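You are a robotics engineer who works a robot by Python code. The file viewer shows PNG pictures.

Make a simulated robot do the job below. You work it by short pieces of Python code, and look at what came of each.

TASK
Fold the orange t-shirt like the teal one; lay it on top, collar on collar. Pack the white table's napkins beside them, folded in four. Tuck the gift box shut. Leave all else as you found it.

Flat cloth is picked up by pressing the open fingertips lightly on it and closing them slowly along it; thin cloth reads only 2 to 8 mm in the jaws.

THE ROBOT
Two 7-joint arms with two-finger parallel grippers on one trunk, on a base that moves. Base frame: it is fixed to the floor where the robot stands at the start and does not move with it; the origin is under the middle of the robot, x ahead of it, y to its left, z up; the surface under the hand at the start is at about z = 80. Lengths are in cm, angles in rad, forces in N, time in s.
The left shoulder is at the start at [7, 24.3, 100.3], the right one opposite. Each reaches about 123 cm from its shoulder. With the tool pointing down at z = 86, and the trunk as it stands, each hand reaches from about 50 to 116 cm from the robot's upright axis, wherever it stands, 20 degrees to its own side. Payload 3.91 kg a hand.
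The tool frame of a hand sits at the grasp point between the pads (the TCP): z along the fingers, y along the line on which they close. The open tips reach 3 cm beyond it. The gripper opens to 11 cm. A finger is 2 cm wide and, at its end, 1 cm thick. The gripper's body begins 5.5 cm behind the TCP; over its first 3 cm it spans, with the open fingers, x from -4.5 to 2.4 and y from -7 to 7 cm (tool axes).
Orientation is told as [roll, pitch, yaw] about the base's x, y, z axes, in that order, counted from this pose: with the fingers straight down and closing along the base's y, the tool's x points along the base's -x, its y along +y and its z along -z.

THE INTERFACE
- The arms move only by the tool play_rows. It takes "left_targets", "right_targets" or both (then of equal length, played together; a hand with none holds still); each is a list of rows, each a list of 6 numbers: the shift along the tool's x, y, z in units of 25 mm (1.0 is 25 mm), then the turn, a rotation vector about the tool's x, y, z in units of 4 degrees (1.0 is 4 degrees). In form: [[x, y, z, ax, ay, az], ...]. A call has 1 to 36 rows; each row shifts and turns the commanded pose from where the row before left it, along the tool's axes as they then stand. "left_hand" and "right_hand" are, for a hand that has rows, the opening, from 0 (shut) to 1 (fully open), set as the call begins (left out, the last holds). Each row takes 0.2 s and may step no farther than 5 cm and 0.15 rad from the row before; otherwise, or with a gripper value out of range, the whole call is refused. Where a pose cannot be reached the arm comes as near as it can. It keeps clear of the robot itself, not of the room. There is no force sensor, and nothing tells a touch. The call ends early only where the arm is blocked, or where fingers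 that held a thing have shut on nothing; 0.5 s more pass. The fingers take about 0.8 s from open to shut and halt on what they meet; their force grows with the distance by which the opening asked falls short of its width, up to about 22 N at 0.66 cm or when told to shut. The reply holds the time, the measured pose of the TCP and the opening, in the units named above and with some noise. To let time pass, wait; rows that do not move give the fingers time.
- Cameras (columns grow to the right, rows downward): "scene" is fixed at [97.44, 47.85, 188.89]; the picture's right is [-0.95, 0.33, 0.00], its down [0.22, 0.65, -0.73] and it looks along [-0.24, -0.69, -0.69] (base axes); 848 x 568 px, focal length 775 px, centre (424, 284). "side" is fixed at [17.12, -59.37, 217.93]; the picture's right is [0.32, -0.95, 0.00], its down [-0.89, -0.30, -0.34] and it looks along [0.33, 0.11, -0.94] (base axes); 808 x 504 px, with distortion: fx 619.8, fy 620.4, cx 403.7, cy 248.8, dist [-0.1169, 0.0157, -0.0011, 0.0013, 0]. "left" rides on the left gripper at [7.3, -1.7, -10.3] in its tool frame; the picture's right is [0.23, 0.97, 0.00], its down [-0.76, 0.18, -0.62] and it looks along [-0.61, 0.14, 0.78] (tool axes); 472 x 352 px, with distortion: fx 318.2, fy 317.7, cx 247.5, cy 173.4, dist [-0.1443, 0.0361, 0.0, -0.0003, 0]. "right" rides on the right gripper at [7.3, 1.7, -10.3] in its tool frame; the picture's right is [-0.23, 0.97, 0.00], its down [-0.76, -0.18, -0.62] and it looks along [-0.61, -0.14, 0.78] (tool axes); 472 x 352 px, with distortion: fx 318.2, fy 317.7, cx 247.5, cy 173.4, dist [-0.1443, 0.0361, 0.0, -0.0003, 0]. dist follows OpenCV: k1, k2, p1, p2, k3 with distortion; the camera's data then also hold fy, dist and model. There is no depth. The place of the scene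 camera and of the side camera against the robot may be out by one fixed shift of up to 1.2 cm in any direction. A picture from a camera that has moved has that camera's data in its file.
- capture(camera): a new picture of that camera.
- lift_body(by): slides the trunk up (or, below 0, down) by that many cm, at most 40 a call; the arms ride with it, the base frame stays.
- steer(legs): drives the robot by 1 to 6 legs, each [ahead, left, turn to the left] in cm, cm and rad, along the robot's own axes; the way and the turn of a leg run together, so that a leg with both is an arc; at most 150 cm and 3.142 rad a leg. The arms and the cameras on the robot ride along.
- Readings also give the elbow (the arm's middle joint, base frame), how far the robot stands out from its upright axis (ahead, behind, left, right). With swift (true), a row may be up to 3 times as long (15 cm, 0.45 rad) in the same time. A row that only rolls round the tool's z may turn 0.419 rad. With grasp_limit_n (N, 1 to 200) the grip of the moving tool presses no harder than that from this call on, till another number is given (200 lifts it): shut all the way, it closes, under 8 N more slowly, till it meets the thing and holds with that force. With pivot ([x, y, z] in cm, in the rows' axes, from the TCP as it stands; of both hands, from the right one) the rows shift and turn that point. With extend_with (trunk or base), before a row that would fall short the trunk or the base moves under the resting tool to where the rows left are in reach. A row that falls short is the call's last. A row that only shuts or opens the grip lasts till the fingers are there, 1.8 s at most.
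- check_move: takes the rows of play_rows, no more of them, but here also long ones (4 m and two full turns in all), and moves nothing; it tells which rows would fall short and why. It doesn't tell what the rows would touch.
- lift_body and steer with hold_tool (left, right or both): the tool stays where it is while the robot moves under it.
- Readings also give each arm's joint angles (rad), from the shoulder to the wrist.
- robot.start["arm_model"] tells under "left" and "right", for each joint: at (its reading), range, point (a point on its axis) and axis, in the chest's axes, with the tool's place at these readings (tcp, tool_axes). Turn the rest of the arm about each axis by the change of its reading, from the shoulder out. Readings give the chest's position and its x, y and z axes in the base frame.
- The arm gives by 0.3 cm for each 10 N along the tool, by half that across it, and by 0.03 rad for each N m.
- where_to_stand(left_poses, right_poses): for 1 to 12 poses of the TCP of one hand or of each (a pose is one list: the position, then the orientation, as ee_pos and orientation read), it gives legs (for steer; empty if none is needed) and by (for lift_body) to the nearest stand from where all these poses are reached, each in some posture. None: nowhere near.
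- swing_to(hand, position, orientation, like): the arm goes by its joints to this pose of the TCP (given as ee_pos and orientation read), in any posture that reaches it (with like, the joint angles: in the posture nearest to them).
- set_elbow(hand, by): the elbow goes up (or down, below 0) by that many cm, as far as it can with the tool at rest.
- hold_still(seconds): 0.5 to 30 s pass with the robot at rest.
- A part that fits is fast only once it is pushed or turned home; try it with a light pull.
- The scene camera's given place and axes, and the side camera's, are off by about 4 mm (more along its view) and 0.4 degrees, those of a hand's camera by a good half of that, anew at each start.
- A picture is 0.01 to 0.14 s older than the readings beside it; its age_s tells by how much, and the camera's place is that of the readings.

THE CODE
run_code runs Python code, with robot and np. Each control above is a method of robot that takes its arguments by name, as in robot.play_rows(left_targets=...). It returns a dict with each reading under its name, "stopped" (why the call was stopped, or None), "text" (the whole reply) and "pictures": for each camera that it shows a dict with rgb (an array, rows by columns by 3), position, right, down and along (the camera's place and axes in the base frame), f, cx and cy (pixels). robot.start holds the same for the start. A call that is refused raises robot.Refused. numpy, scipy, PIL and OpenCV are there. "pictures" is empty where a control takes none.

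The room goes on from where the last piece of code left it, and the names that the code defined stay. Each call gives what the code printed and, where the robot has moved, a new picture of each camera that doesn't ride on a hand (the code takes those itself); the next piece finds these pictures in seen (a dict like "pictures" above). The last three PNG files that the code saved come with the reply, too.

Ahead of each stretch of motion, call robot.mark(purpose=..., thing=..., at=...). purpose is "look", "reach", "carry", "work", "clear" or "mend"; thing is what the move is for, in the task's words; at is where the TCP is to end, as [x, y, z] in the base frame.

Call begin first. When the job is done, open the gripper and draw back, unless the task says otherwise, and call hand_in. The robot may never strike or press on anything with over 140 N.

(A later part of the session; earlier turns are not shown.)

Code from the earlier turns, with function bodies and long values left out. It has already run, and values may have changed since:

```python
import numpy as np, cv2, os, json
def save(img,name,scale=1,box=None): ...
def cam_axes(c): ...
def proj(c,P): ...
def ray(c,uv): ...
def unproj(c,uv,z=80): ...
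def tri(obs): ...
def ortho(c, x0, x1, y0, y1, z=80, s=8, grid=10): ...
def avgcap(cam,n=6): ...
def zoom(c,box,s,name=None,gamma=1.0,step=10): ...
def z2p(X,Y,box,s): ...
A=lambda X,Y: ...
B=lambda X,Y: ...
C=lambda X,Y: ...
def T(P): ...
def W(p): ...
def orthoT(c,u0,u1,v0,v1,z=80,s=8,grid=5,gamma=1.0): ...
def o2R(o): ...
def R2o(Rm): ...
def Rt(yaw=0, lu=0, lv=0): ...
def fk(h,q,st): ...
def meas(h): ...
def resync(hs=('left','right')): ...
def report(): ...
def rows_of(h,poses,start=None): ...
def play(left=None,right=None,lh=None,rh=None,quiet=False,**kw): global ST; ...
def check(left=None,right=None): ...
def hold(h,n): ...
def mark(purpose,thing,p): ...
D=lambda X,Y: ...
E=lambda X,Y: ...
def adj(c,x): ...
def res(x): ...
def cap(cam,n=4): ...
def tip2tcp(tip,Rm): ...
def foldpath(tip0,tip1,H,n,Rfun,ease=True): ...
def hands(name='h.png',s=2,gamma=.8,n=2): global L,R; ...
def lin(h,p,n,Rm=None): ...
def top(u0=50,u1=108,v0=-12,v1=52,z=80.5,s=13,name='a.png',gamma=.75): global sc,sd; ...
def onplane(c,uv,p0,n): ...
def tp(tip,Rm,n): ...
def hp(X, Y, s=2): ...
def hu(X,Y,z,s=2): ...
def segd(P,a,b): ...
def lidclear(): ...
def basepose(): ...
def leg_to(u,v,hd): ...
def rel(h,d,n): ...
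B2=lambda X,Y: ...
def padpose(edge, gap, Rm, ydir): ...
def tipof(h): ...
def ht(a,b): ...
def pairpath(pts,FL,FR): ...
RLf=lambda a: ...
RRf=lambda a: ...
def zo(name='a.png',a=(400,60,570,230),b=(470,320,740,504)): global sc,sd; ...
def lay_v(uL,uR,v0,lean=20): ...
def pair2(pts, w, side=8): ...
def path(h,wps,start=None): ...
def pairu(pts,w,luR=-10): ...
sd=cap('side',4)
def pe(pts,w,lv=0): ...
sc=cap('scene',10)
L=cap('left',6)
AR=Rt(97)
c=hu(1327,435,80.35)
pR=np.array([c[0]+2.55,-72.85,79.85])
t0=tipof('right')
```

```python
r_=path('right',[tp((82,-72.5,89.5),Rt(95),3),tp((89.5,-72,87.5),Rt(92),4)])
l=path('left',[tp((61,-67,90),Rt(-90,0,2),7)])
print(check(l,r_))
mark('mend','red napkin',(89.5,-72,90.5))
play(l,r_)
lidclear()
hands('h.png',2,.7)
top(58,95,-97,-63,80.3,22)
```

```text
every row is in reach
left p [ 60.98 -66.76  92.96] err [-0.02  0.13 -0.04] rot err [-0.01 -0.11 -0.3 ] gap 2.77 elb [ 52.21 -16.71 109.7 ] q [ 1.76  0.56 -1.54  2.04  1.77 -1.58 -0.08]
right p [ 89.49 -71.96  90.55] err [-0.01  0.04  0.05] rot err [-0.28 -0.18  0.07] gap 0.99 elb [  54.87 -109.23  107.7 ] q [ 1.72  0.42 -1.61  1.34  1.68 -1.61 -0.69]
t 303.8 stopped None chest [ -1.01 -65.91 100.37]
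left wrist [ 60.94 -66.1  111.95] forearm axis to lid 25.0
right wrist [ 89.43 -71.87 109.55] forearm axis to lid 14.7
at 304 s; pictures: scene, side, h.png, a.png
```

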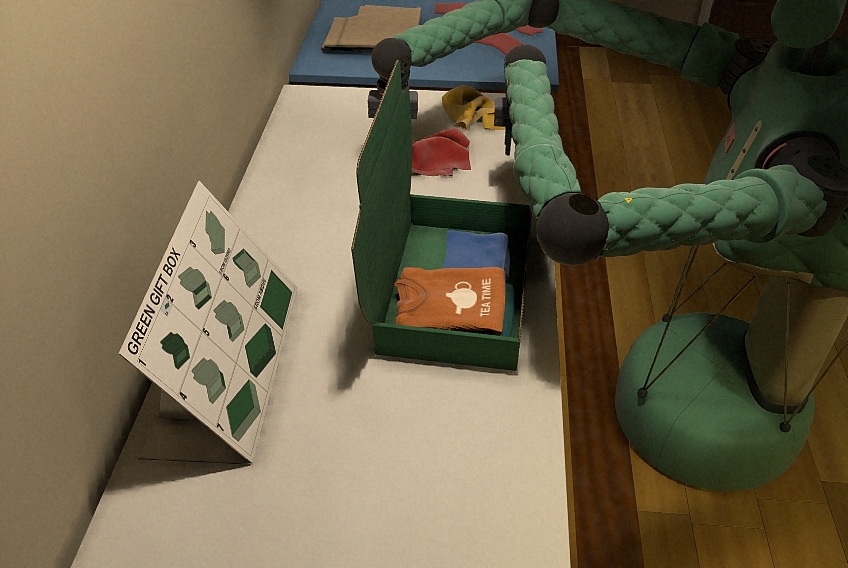

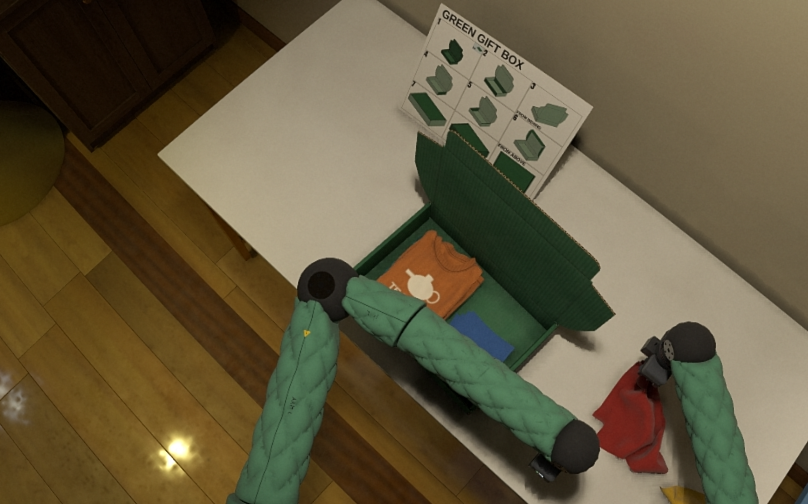

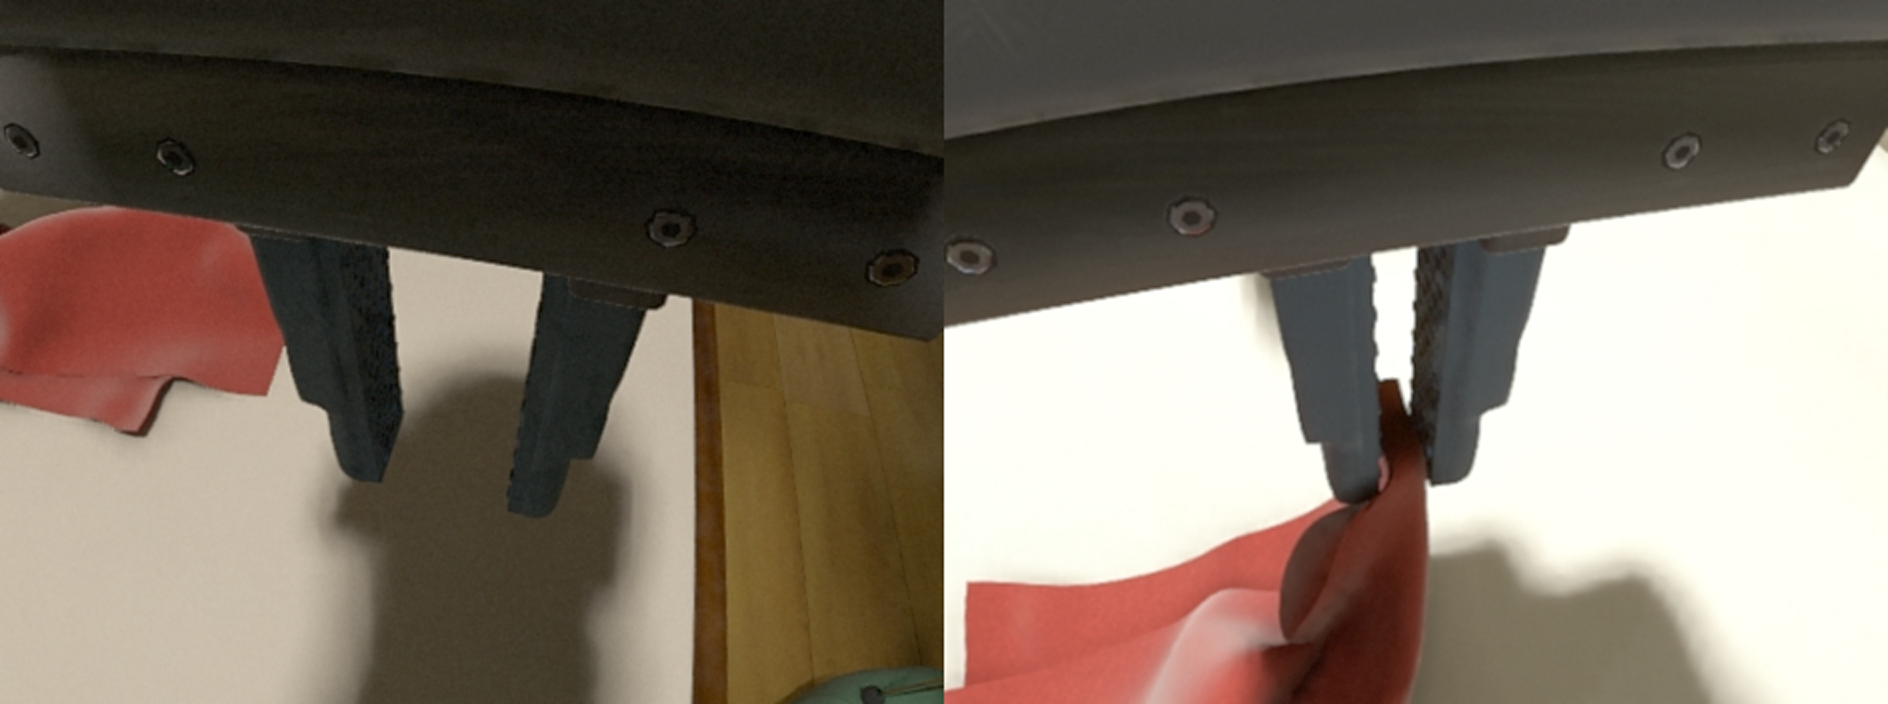

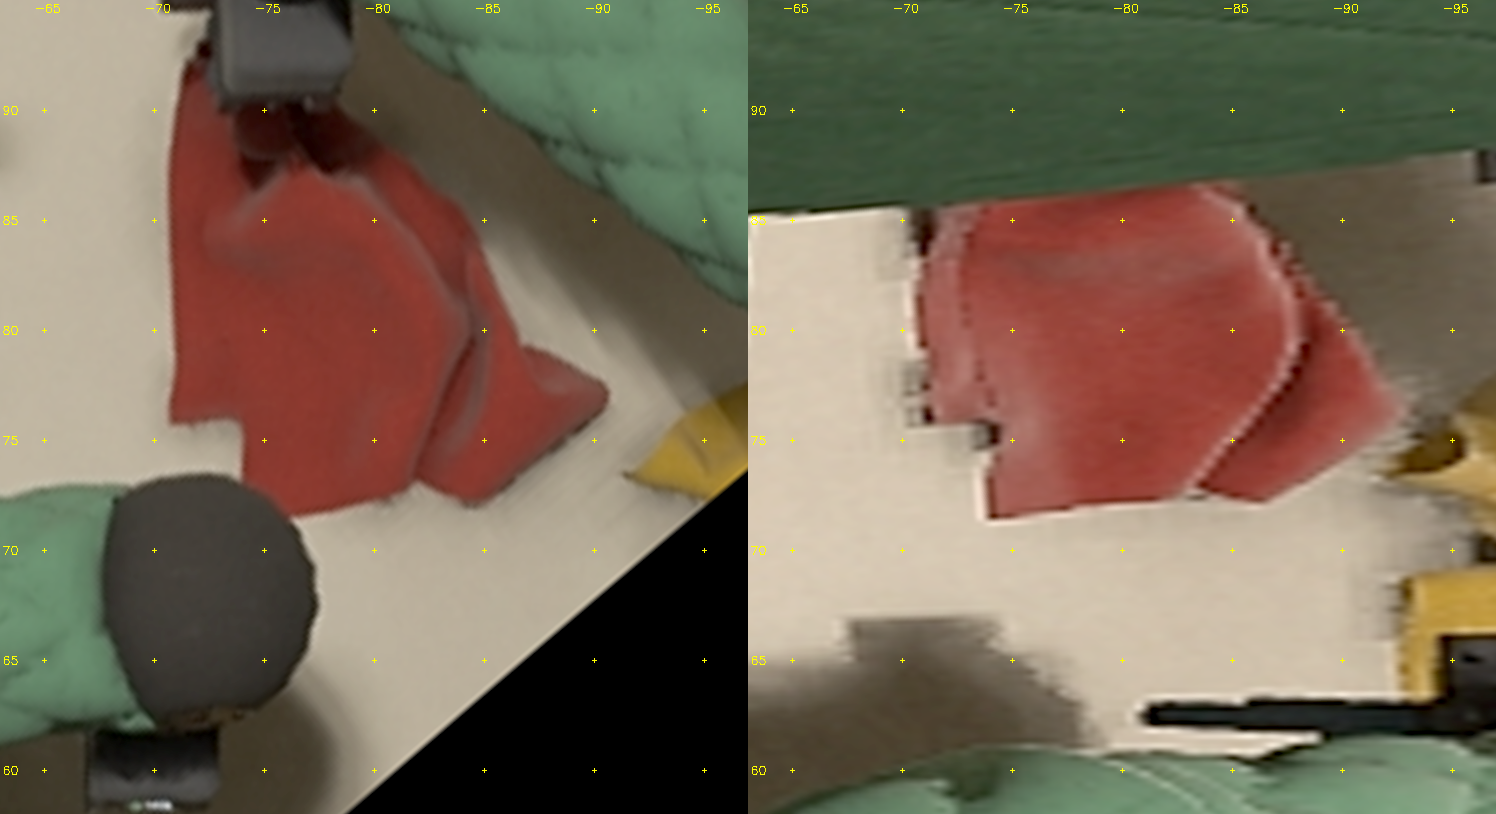

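```python
c=hu(267,395,80.15); c2=hu(190,381,80.2); c3=hu(283,345,80.15); print(c,c2,c3)
e=np.array([np.cos(np.radians(2)),np.sin(np.radians(2)),0]); n_=np.array([e[1],-e[0],0])
pL=c+2.3*e+1.15*n_; pL[2]=79.8; AL=Rt(-88); print(pL)
l=path('left',[tp(pL+[-2,1,5],AL,4),tp(pL+[0,0,2],AL,2)])
print(check(l))
mark('mend','red napkin',pL+[0,0,3])
play(l,lh=3.8,grasp_limit_n=200)
lidclear()
hands('h.png',2,.6)
```

```text
[ 71.01 -74.05  80.15] [ 74.89 -73.92  80.2 ] [ 71.46 -77.06  80.15]
[ 73.34 -75.12  79.8 ]
every row is in reach
left p [ 73.24 -75.08  84.78] err [-0.1   0.03 -0.02] rot err [-0.    0.11 -0.3 ] gap 3.76 elb [ 57.02 -27.27 105.8 ] q [ 1.68  0.35 -1.62  1.68  1.66 -1.54 -0.2 ]
right p [ 89.47 -72.    90.64] err [-0.03 -0.    0.14] rot err [-0.22 -0.29  0.18] gap 0.99 elb [  54.87 -109.23  108.1 ] q [ 1.73  0.42 -1.62  1.34  1.69 -1.61 -0.69]
t 305.6 stopped None chest [ -0.97 -65.99 100.36]
left wrist [ 73.28 -75.08 103.78] forearm axis to lid 16.1
right wrist [ 89.37 -71.93 109.64] forearm axis to lid 14.7
at 306 s; pictures: scene, side, h.png
```

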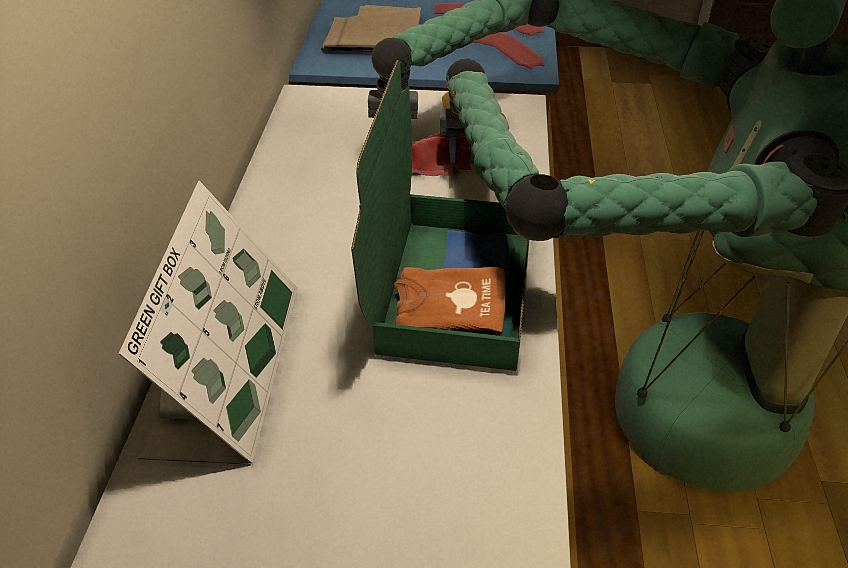

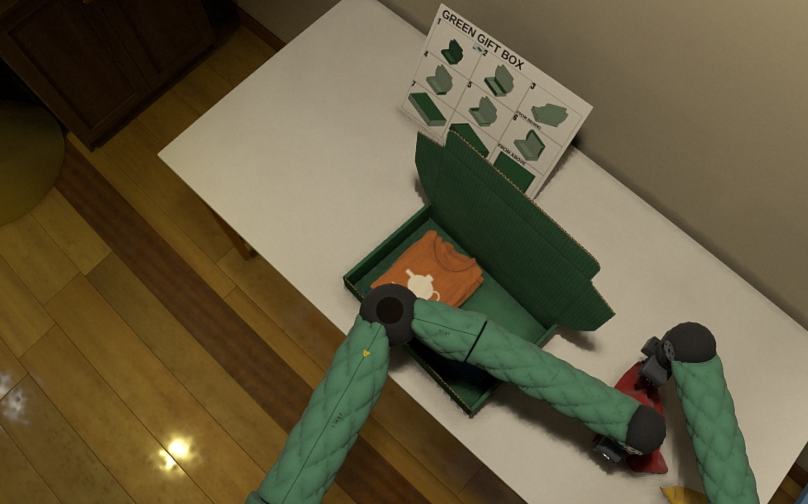

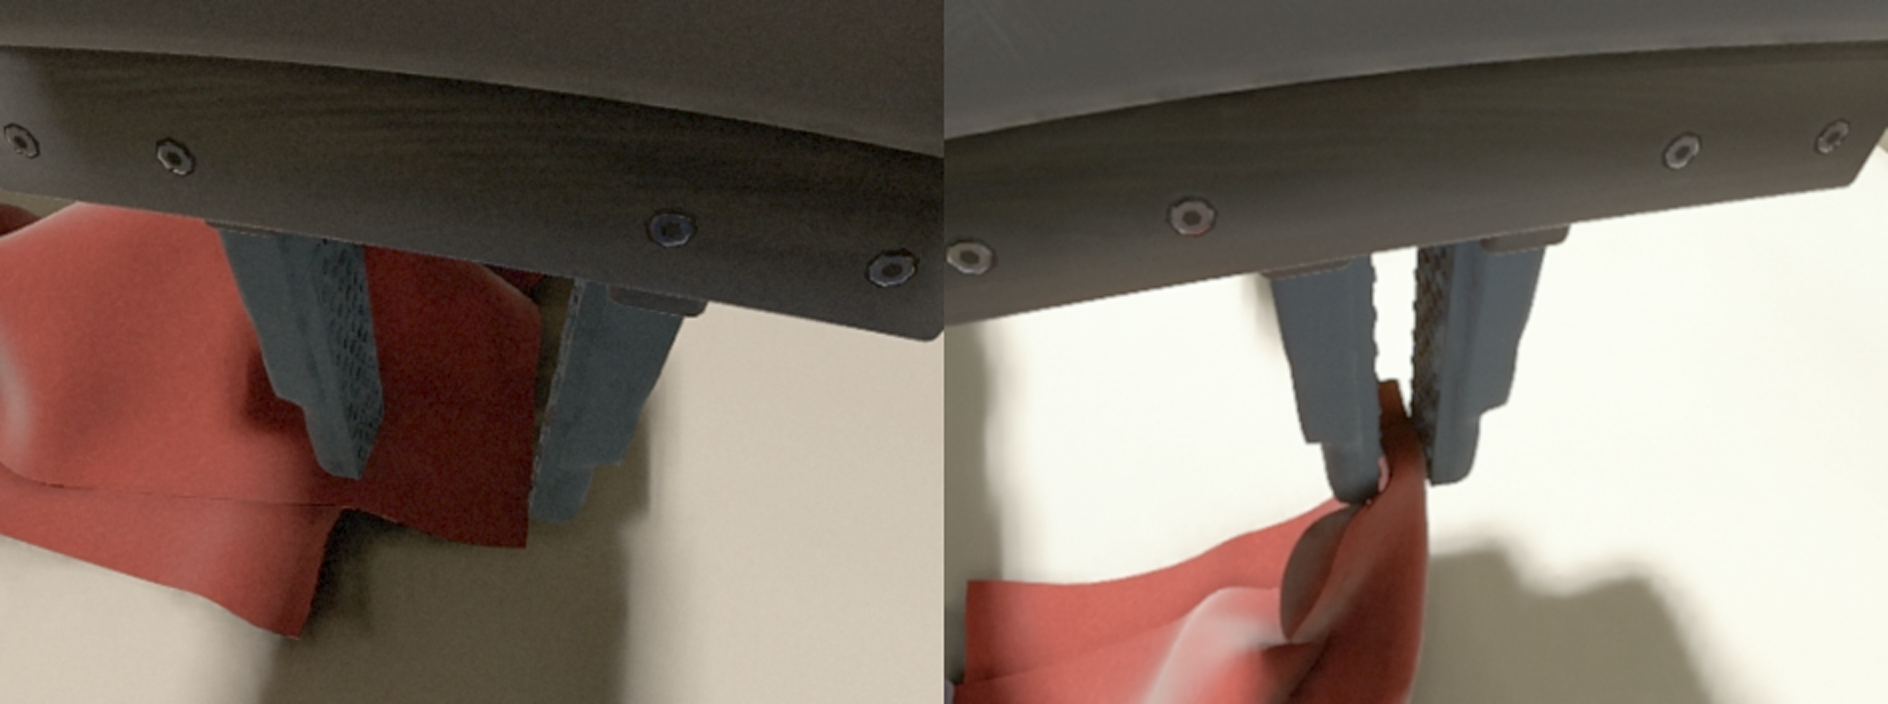

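```python
c=hu(526,547,80.15); print(c,hu(540,320,80.2))
d=np.array([np.cos(np.radians(-42)),np.sin(np.radians(-42)),0])
pL=c+2.7*d; pL[2]=79.8; AL=Rt(-132,-1,1)
mark('mend','red napkin',pL+[0,0,3])
play(path('left',[tp(pL+[0,0,1.8],AL,6),tp(pL,AL,3)]))
play(hold('left',13),lh=0,grasp_limit_n=7)
hands('h.png',2,.6)
```

```text
[ 71.01 -74.01  80.15] [ 71.96 -81.4   80.2 ]
left p [ 72.88 -75.71  83.1 ] err [-0.09  0.05  0.3 ] rot err [ 0.27  0.19 -0.07] gap 3.73 elb [ 57.19 -27.41 104.4 ] q [ 1.65  0.34 -1.62  1.7   1.62 -1.52 -0.95]
right p [ 89.45 -71.99  90.67] err [-0.05  0.01  0.17] rot err [-0.22 -0.29  0.18] gap 0.99 elb [  54.83 -109.13  108.1 ] q [ 1.72  0.42 -1.62  1.34  1.69 -1.61 -0.69]
t 307.7 stopped None chest [ -1.04 -65.99 100.45]
left p [ 72.91 -75.71  83.08] err [-0.06  0.06  0.28] rot err [ 0.13 -0.14 -0.3 ] gap 0.23 elb [ 57.19 -27.41 104.3 ] q [ 1.65  0.35 -1.62  1.7   1.61 -1.52 -0.95]
right p [ 89.48 -72.    90.64] err [-0.02  0.    0.14] rot err [-0.22 -0.29  0.18] gap 0.99 elb [  54.83 -109.13  108.1 ] q [ 1.72  0.41 -1.62  1.34  1.69 -1.61 -0.69]
t 312.9 stopped None chest [ -1.04 -65.99 100.43]
at 313 s; pictures: scene, side, h.png
```

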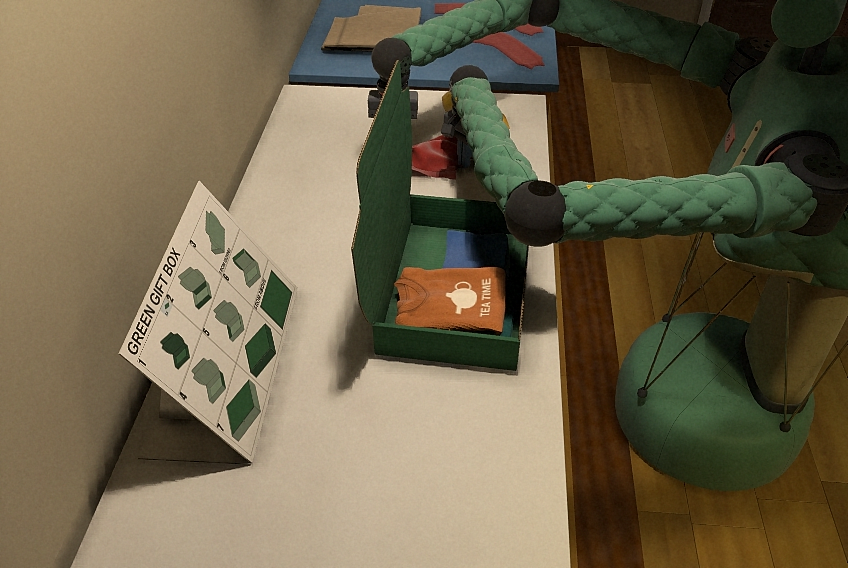

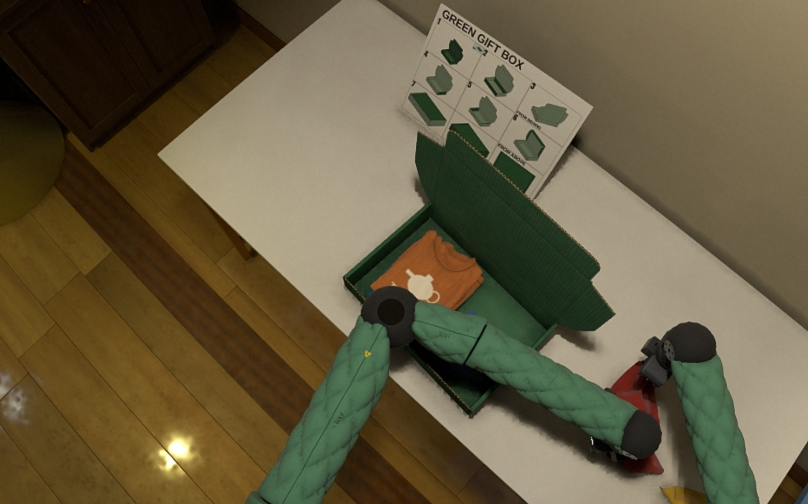

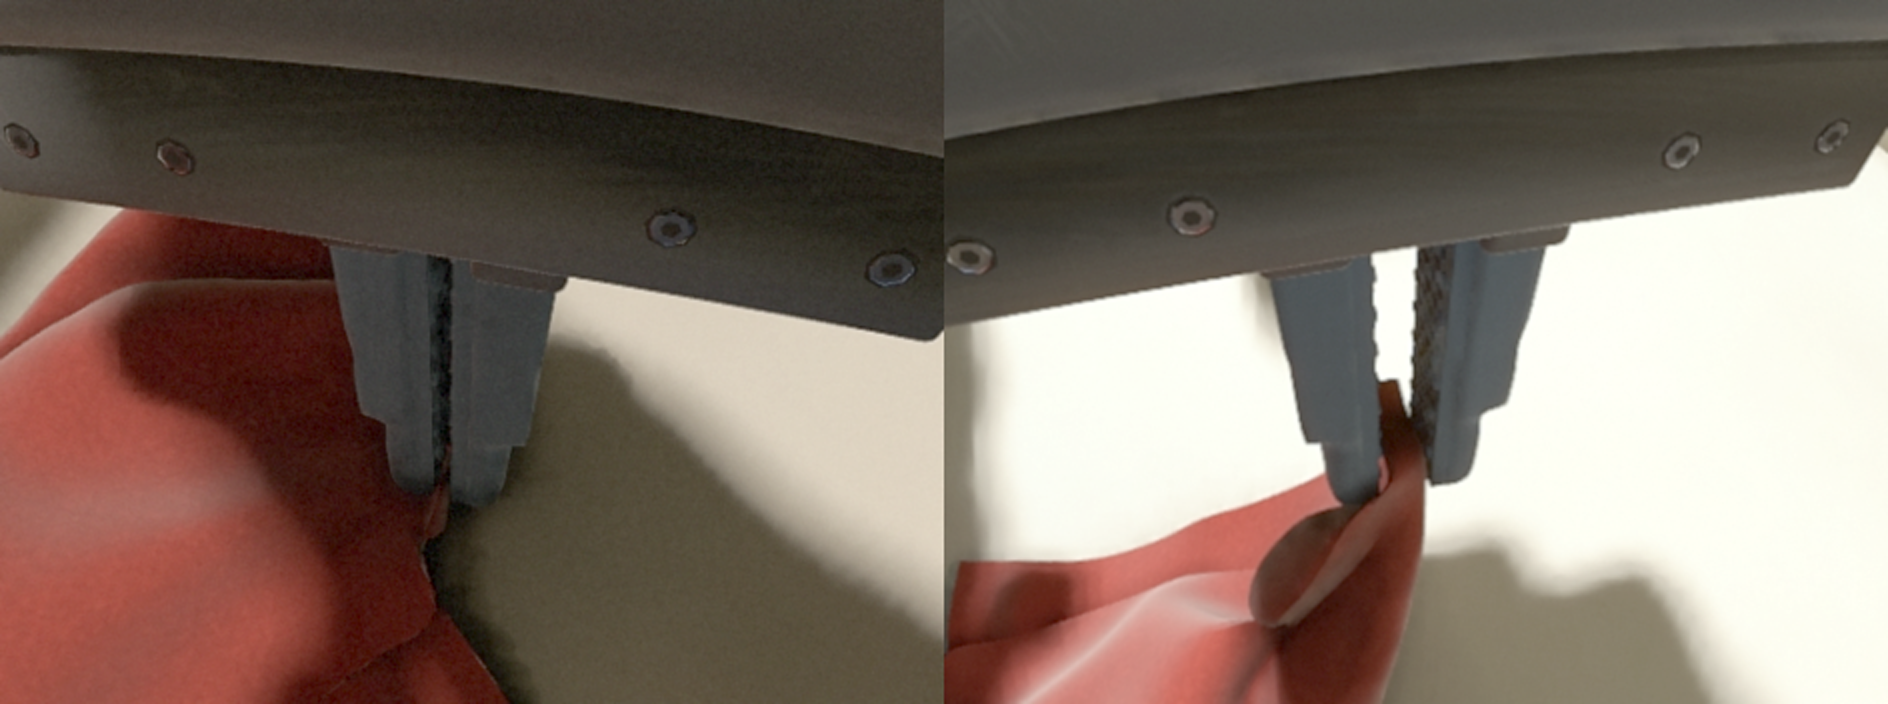

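```python
l=path('left',[tp(pL+[0,0,1.5],AL,2),tp((69,-74,89),Rt(-132),4),tp((60.5,-70.5,100.5),Rt(-132),5),tp((53,-67,108.5),Rt(-132),5)])
r_=path('right',[(None,None,2),tp((87,-72,94),Rt(65),4),tp((81,-70,102),Rt(32),5),tp((74.3,-67,108.5),Rt(5),5)])
print(check(l,r_))
mark('mend','red napkin',(63.6,-67,111.5))
play(l,r_,lh=0,rh=0,grasp_limit_n=20)
lidclear()
hands('h.png',2,.6)
zo('a.png',(420,30,590,220),(490,330,740,504))
```

```text
every row is in reach
left p [ 52.89 -66.8  111.57] err [-0.11  0.2   0.07] rot err [ 0.11  0.29 -0.19] gap 0.23 elb [ 49.87 -18.08 119.9 ] q [ 1.97  0.53 -1.36  2.03  2.06 -1.76 -0.71]
right p [ 74.17 -66.93 111.65] err [-0.13  0.07  0.15] rot err [-0.31  0.2   0.21] gap 1.02 elb [  50.03 -110.4   122.1 ] q [ 2.02  0.44 -1.59  1.58  1.97 -1.73  1.07]
t 317.3 stopped None chest [ -1.14 -65.91 100.43]
left wrist [ 52.99 -66.84 130.57] forearm axis to lid 34.5
right wrist [ 74.24 -66.83 130.65] forearm axis to lid 22.6
at 319 s; pictures: scene, side, h.png, a.png
```

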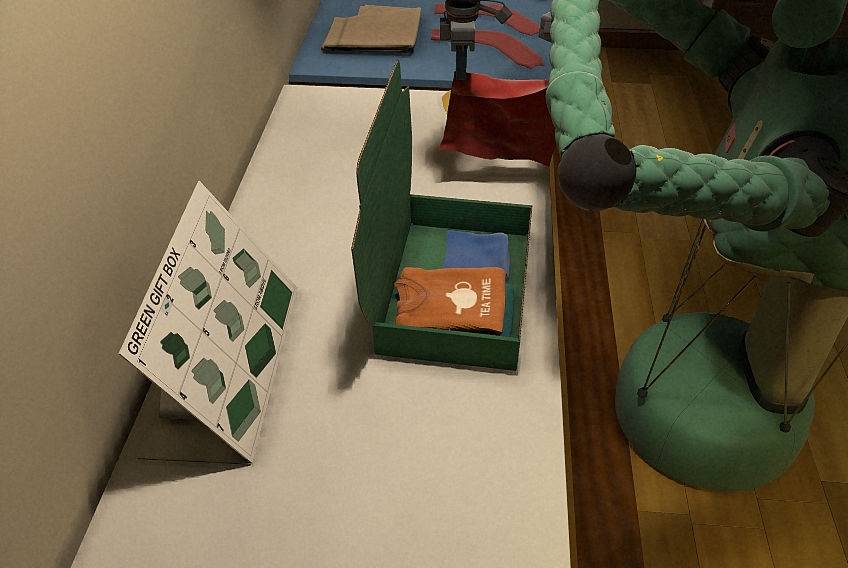

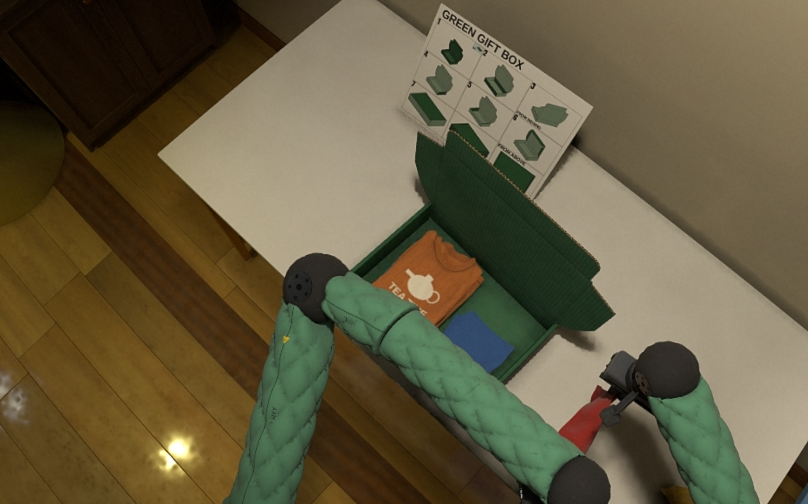

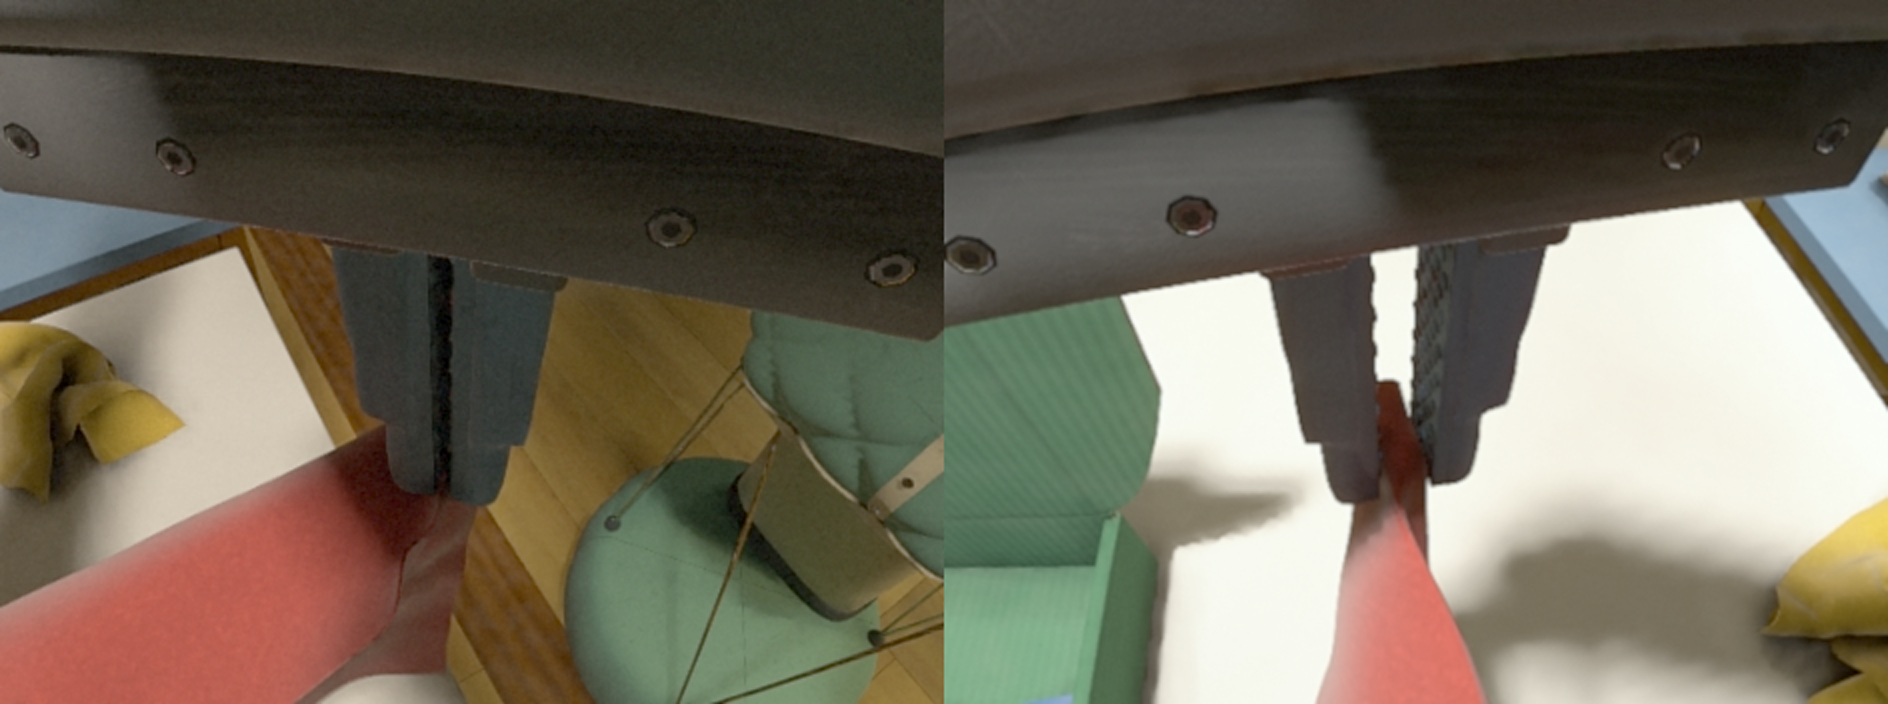

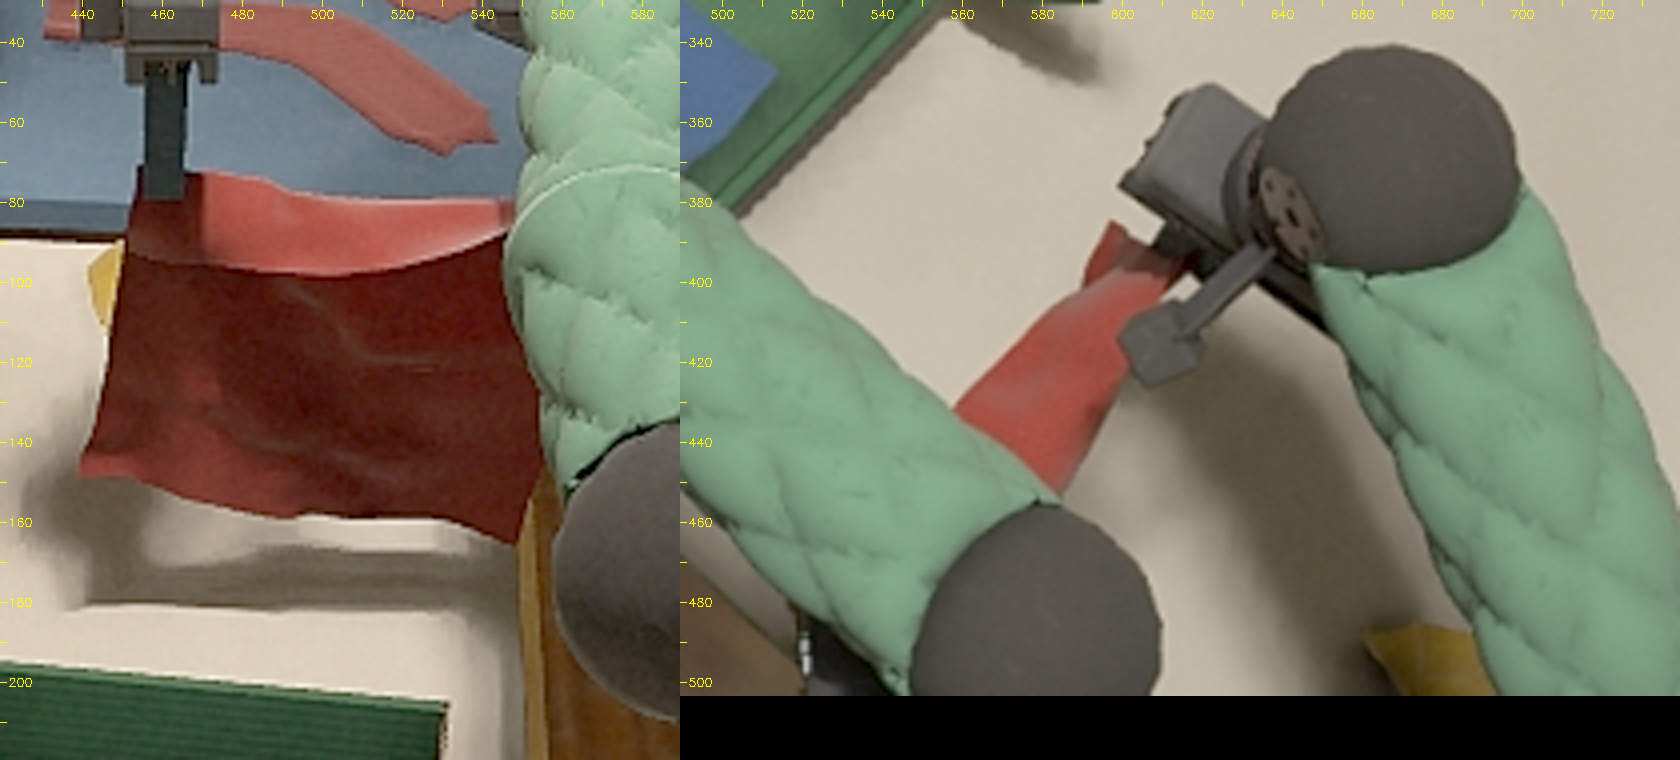

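```python
Lyel=L
print('far bottom',T(tri([(sc,(440,147)),(sd,(597,385))])[0]),tri([(sc,(440,147)),(sd,(597,385))])[1])
for z in (85,86,87,88): print(z,T(unproj(sc,(549,165),z)),T(unproj(sc,(440,147),z)),T(unproj(sc,(495,158),z)))
print('left cam bottom',[hu(446,675,z) for z in (85,86,87,88)])
print('table edge',hu(238,247,80),hu(333,446,80),T(unproj(sc,(549,170),80)),T(unproj(sc,(552,215),80)))
im=L['rgb'][::-1,::-1]
save(cv2.resize((255*(im/255.)**.55).astype(np.uint8),None,fx=3,fy=3,interpolation=cv2.INTER_CUBIC),'a.png')
```

```text
far bottom [ 78.31 -66.08  91.41] [0.07 0.07]
85 [ 53.01 -70.42  85.  ] [ 78.98 -75.91  85.  ] [ 65.67 -72.29  85.  ]
86 [ 53.17 -68.94  86.  ] [ 78.89 -74.38  86.  ] [ 65.7 -70.8  86. ]
87 [ 53.32 -67.47  87.  ] [ 78.79 -72.85  87.  ] [ 65.73 -69.3   87.  ]
88 [ 53.48 -65.99  88.  ] [ 78.7  -71.32  88.  ] [ 65.77 -67.81  88.  ]
left cam bottom [array([ 53.08, -66.49,  85.  ]), array([ 53.17, -66.32,  86.  ]), array([ 53.27, -66.15,  87.  ]), array([ 53.36, -65.98,  88.  ])]
table edge [  51.76 -111.49   80.  ] [ 52.14 -85.84  80.  ] [ 52.3  -75.66  80.  ] [ 52.2  -57.92  80.  ]
at 319 s; pictures: a.png
```

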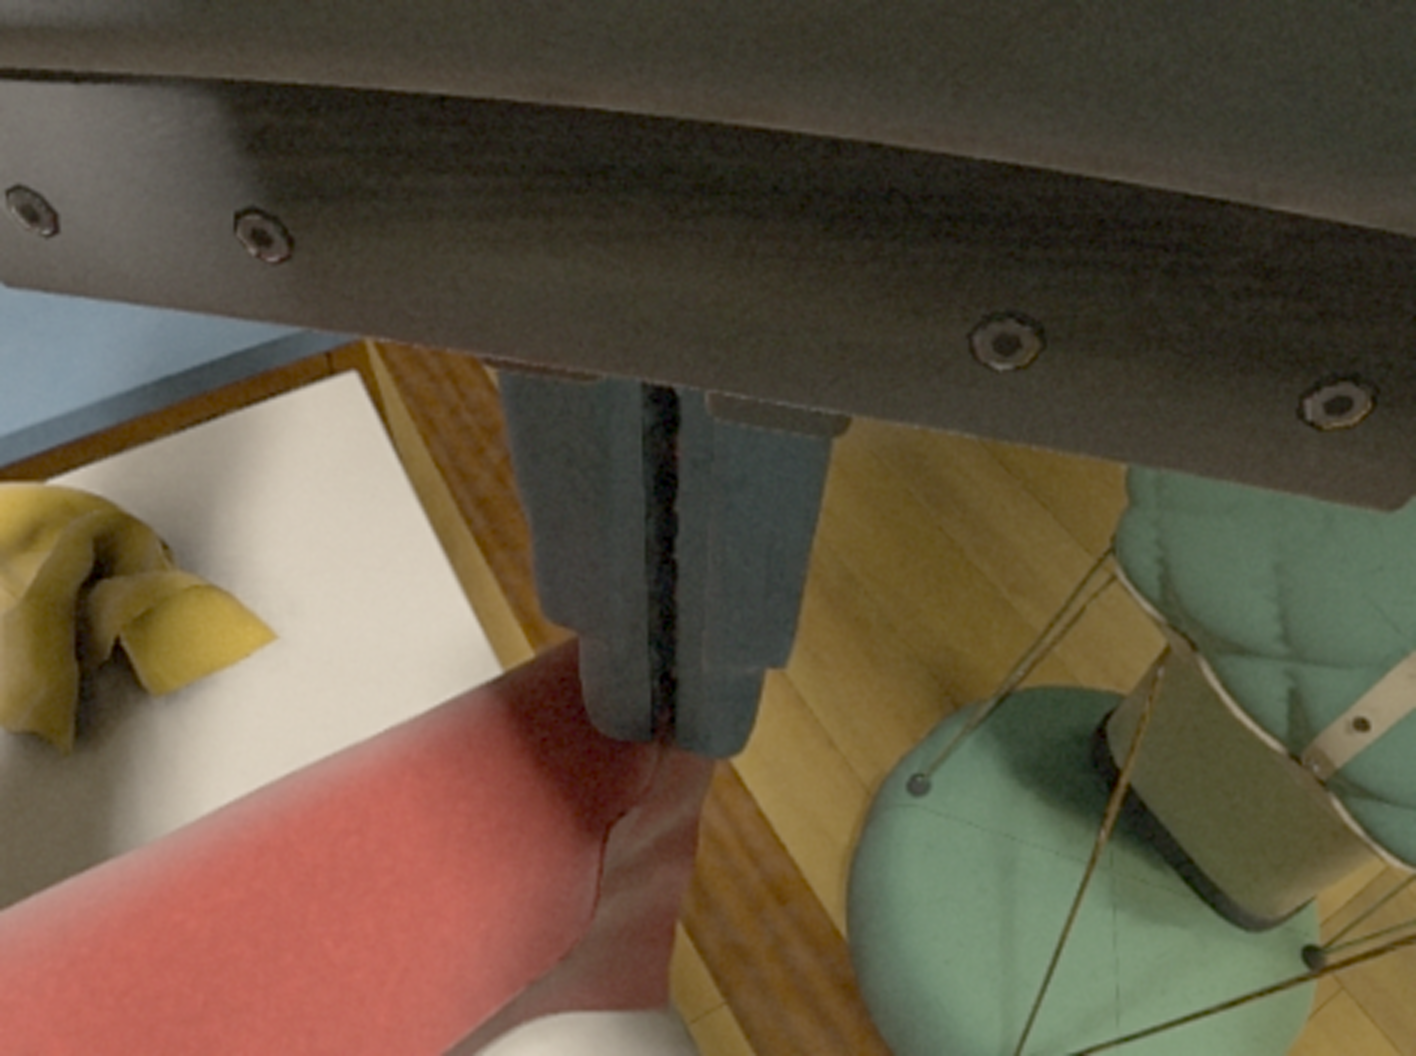

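```python
sc=cap('scene',8); sd=cap('side',8)
i1=zoom(sc,(430,55,570,175),7,None,.5); i2=zoom(sd,(540,370,640,490),7,None,.55)
save(np.hstack([i1,i2]),'a.png')
for px in [(451,92),(475,96),(500,98),(525,94),(545,88)]:
    print(px,[T(unproj(sc,px,z)).round(1) for z in (103,104,105,106)])
for px in [(597,385),(590,400),(575,415),(558,432)]:
    print('side',px,[T(unproj(sd,px,z)).round(1) for z in (91,103,105)])
```

```text
(451, 92) [array([ 76.4, -70.3, 103. ]), array([ 76.3, -68.6, 104. ]), array([ 76.2, -66.8, 105. ]), array([ 76.1, -65. , 106. ])]
(475, 96) [array([ 71.1, -69. , 103. ]), array([ 71. , -67.3, 104. ]), array([ 71. , -65.5, 105. ]), array([ 71. , -63.7, 106. ])]
(500, 98) [array([ 65.6, -68.6, 103. ]), array([ 65.6, -66.9, 104. ]), array([ 65.7, -65.1, 105. ]), array([ 65.7, -63.3, 106. ])]
(525, 94) [array([ 60.2, -70.8, 103. ]), array([ 60.3, -69. , 104. ]), array([ 60.4, -67.2, 105. ]), array([ 60.5, -65.4, 106. ])]
(545, 88) [array([ 55.7, -73.8, 103. ]), array([ 55.9, -72. , 104. ]), array([ 56. , -70.1, 105. ]), array([ 56.2, -68.3, 106. ])]
side (597, 385) [array([ 78.4, -66.1,  91. ]), array([ 74.7, -64.4, 103. ]), array([ 74.1, -64.1, 105. ])]
side (590, 400) [array([ 75. , -66.9,  91. ]), array([ 71.6, -65.1, 103. ]), array([ 71.1, -64.8, 105. ])]
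side (575, 415) [array([ 70.6, -66.4,  91. ]), array([ 67.6, -64.7, 103. ]), array([ 67.2, -64.4, 105. ])]
side (558, 432) [array([ 65.6, -65.9,  91. ]), array([ 63.2, -64.2, 103. ]), array([ 62.8, -63.9, 105. ])]
at 319 s; pictures: a.png
```

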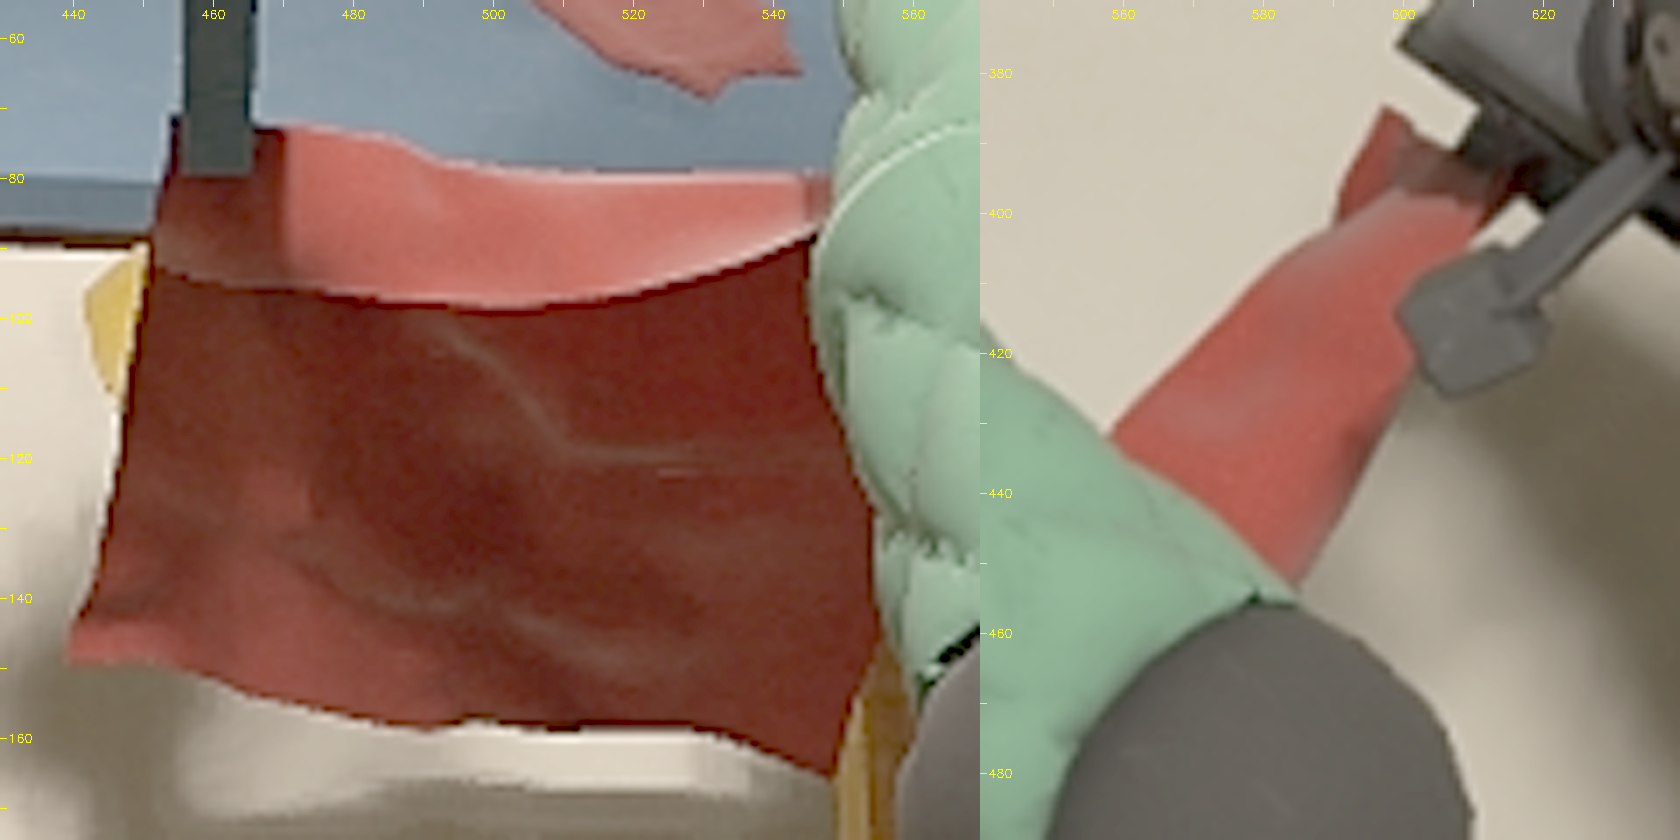

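```python
AL=Rt(-132); AR=Rt(5)
l=path('left',[tp((52.3,-66,102),AL,3),tp((52.3,-70,97),AL,3),tp((52.3,-75.5,91.8),AL,3),tp((52.3,-79,88.3),AL,3),tp((52.2,-75.5,87.2),AL,3),tp((52,-70,86),AL,4)])
r_=path('right',[tp((73.7,-66,99.5),AR,3),tp((73.7,-70,94.5),AR,3),tp((73.7,-75.5,89.2),AR,3),tp((73.7,-79,85.8),Rt(5,0,-4),3),tp((73.7,-76,86),Rt(5,0,-8),3),tp((73.7,-71,85.8),Rt(5,0,-12),4)])
print(check(l,r_))
mark('work','red napkin',(63,-70.5,89))
play(l,r_)
hands('h.png',2,.6)
top(44,84,-90,-56,80.3,22)
```

```text
every row is in reach
left p [ 52.   -69.81  88.9 ] err [-0.    0.19 -0.1 ] rot err [ 0.11  0.29 -0.19] gap 0.23 elb [ 53.82 -19.82 109.2 ] q [ 1.75  0.49 -1.58  2.19  1.74 -1.55 -0.61]
right p [ 73.69 -71.57  88.74] err [-0.01  0.05  0.01] rot err [ 0.04 -0.28  0.2 ] gap 1.02 elb [  49.29 -119.81  108.4 ] q [ 1.76  0.64 -1.66  1.82  1.79 -1.36  1.06]
t 323.8 stopped None chest [ -1.12 -65.99 100.27]
at 324 s; pictures: scene, side, h.png, a.png
```

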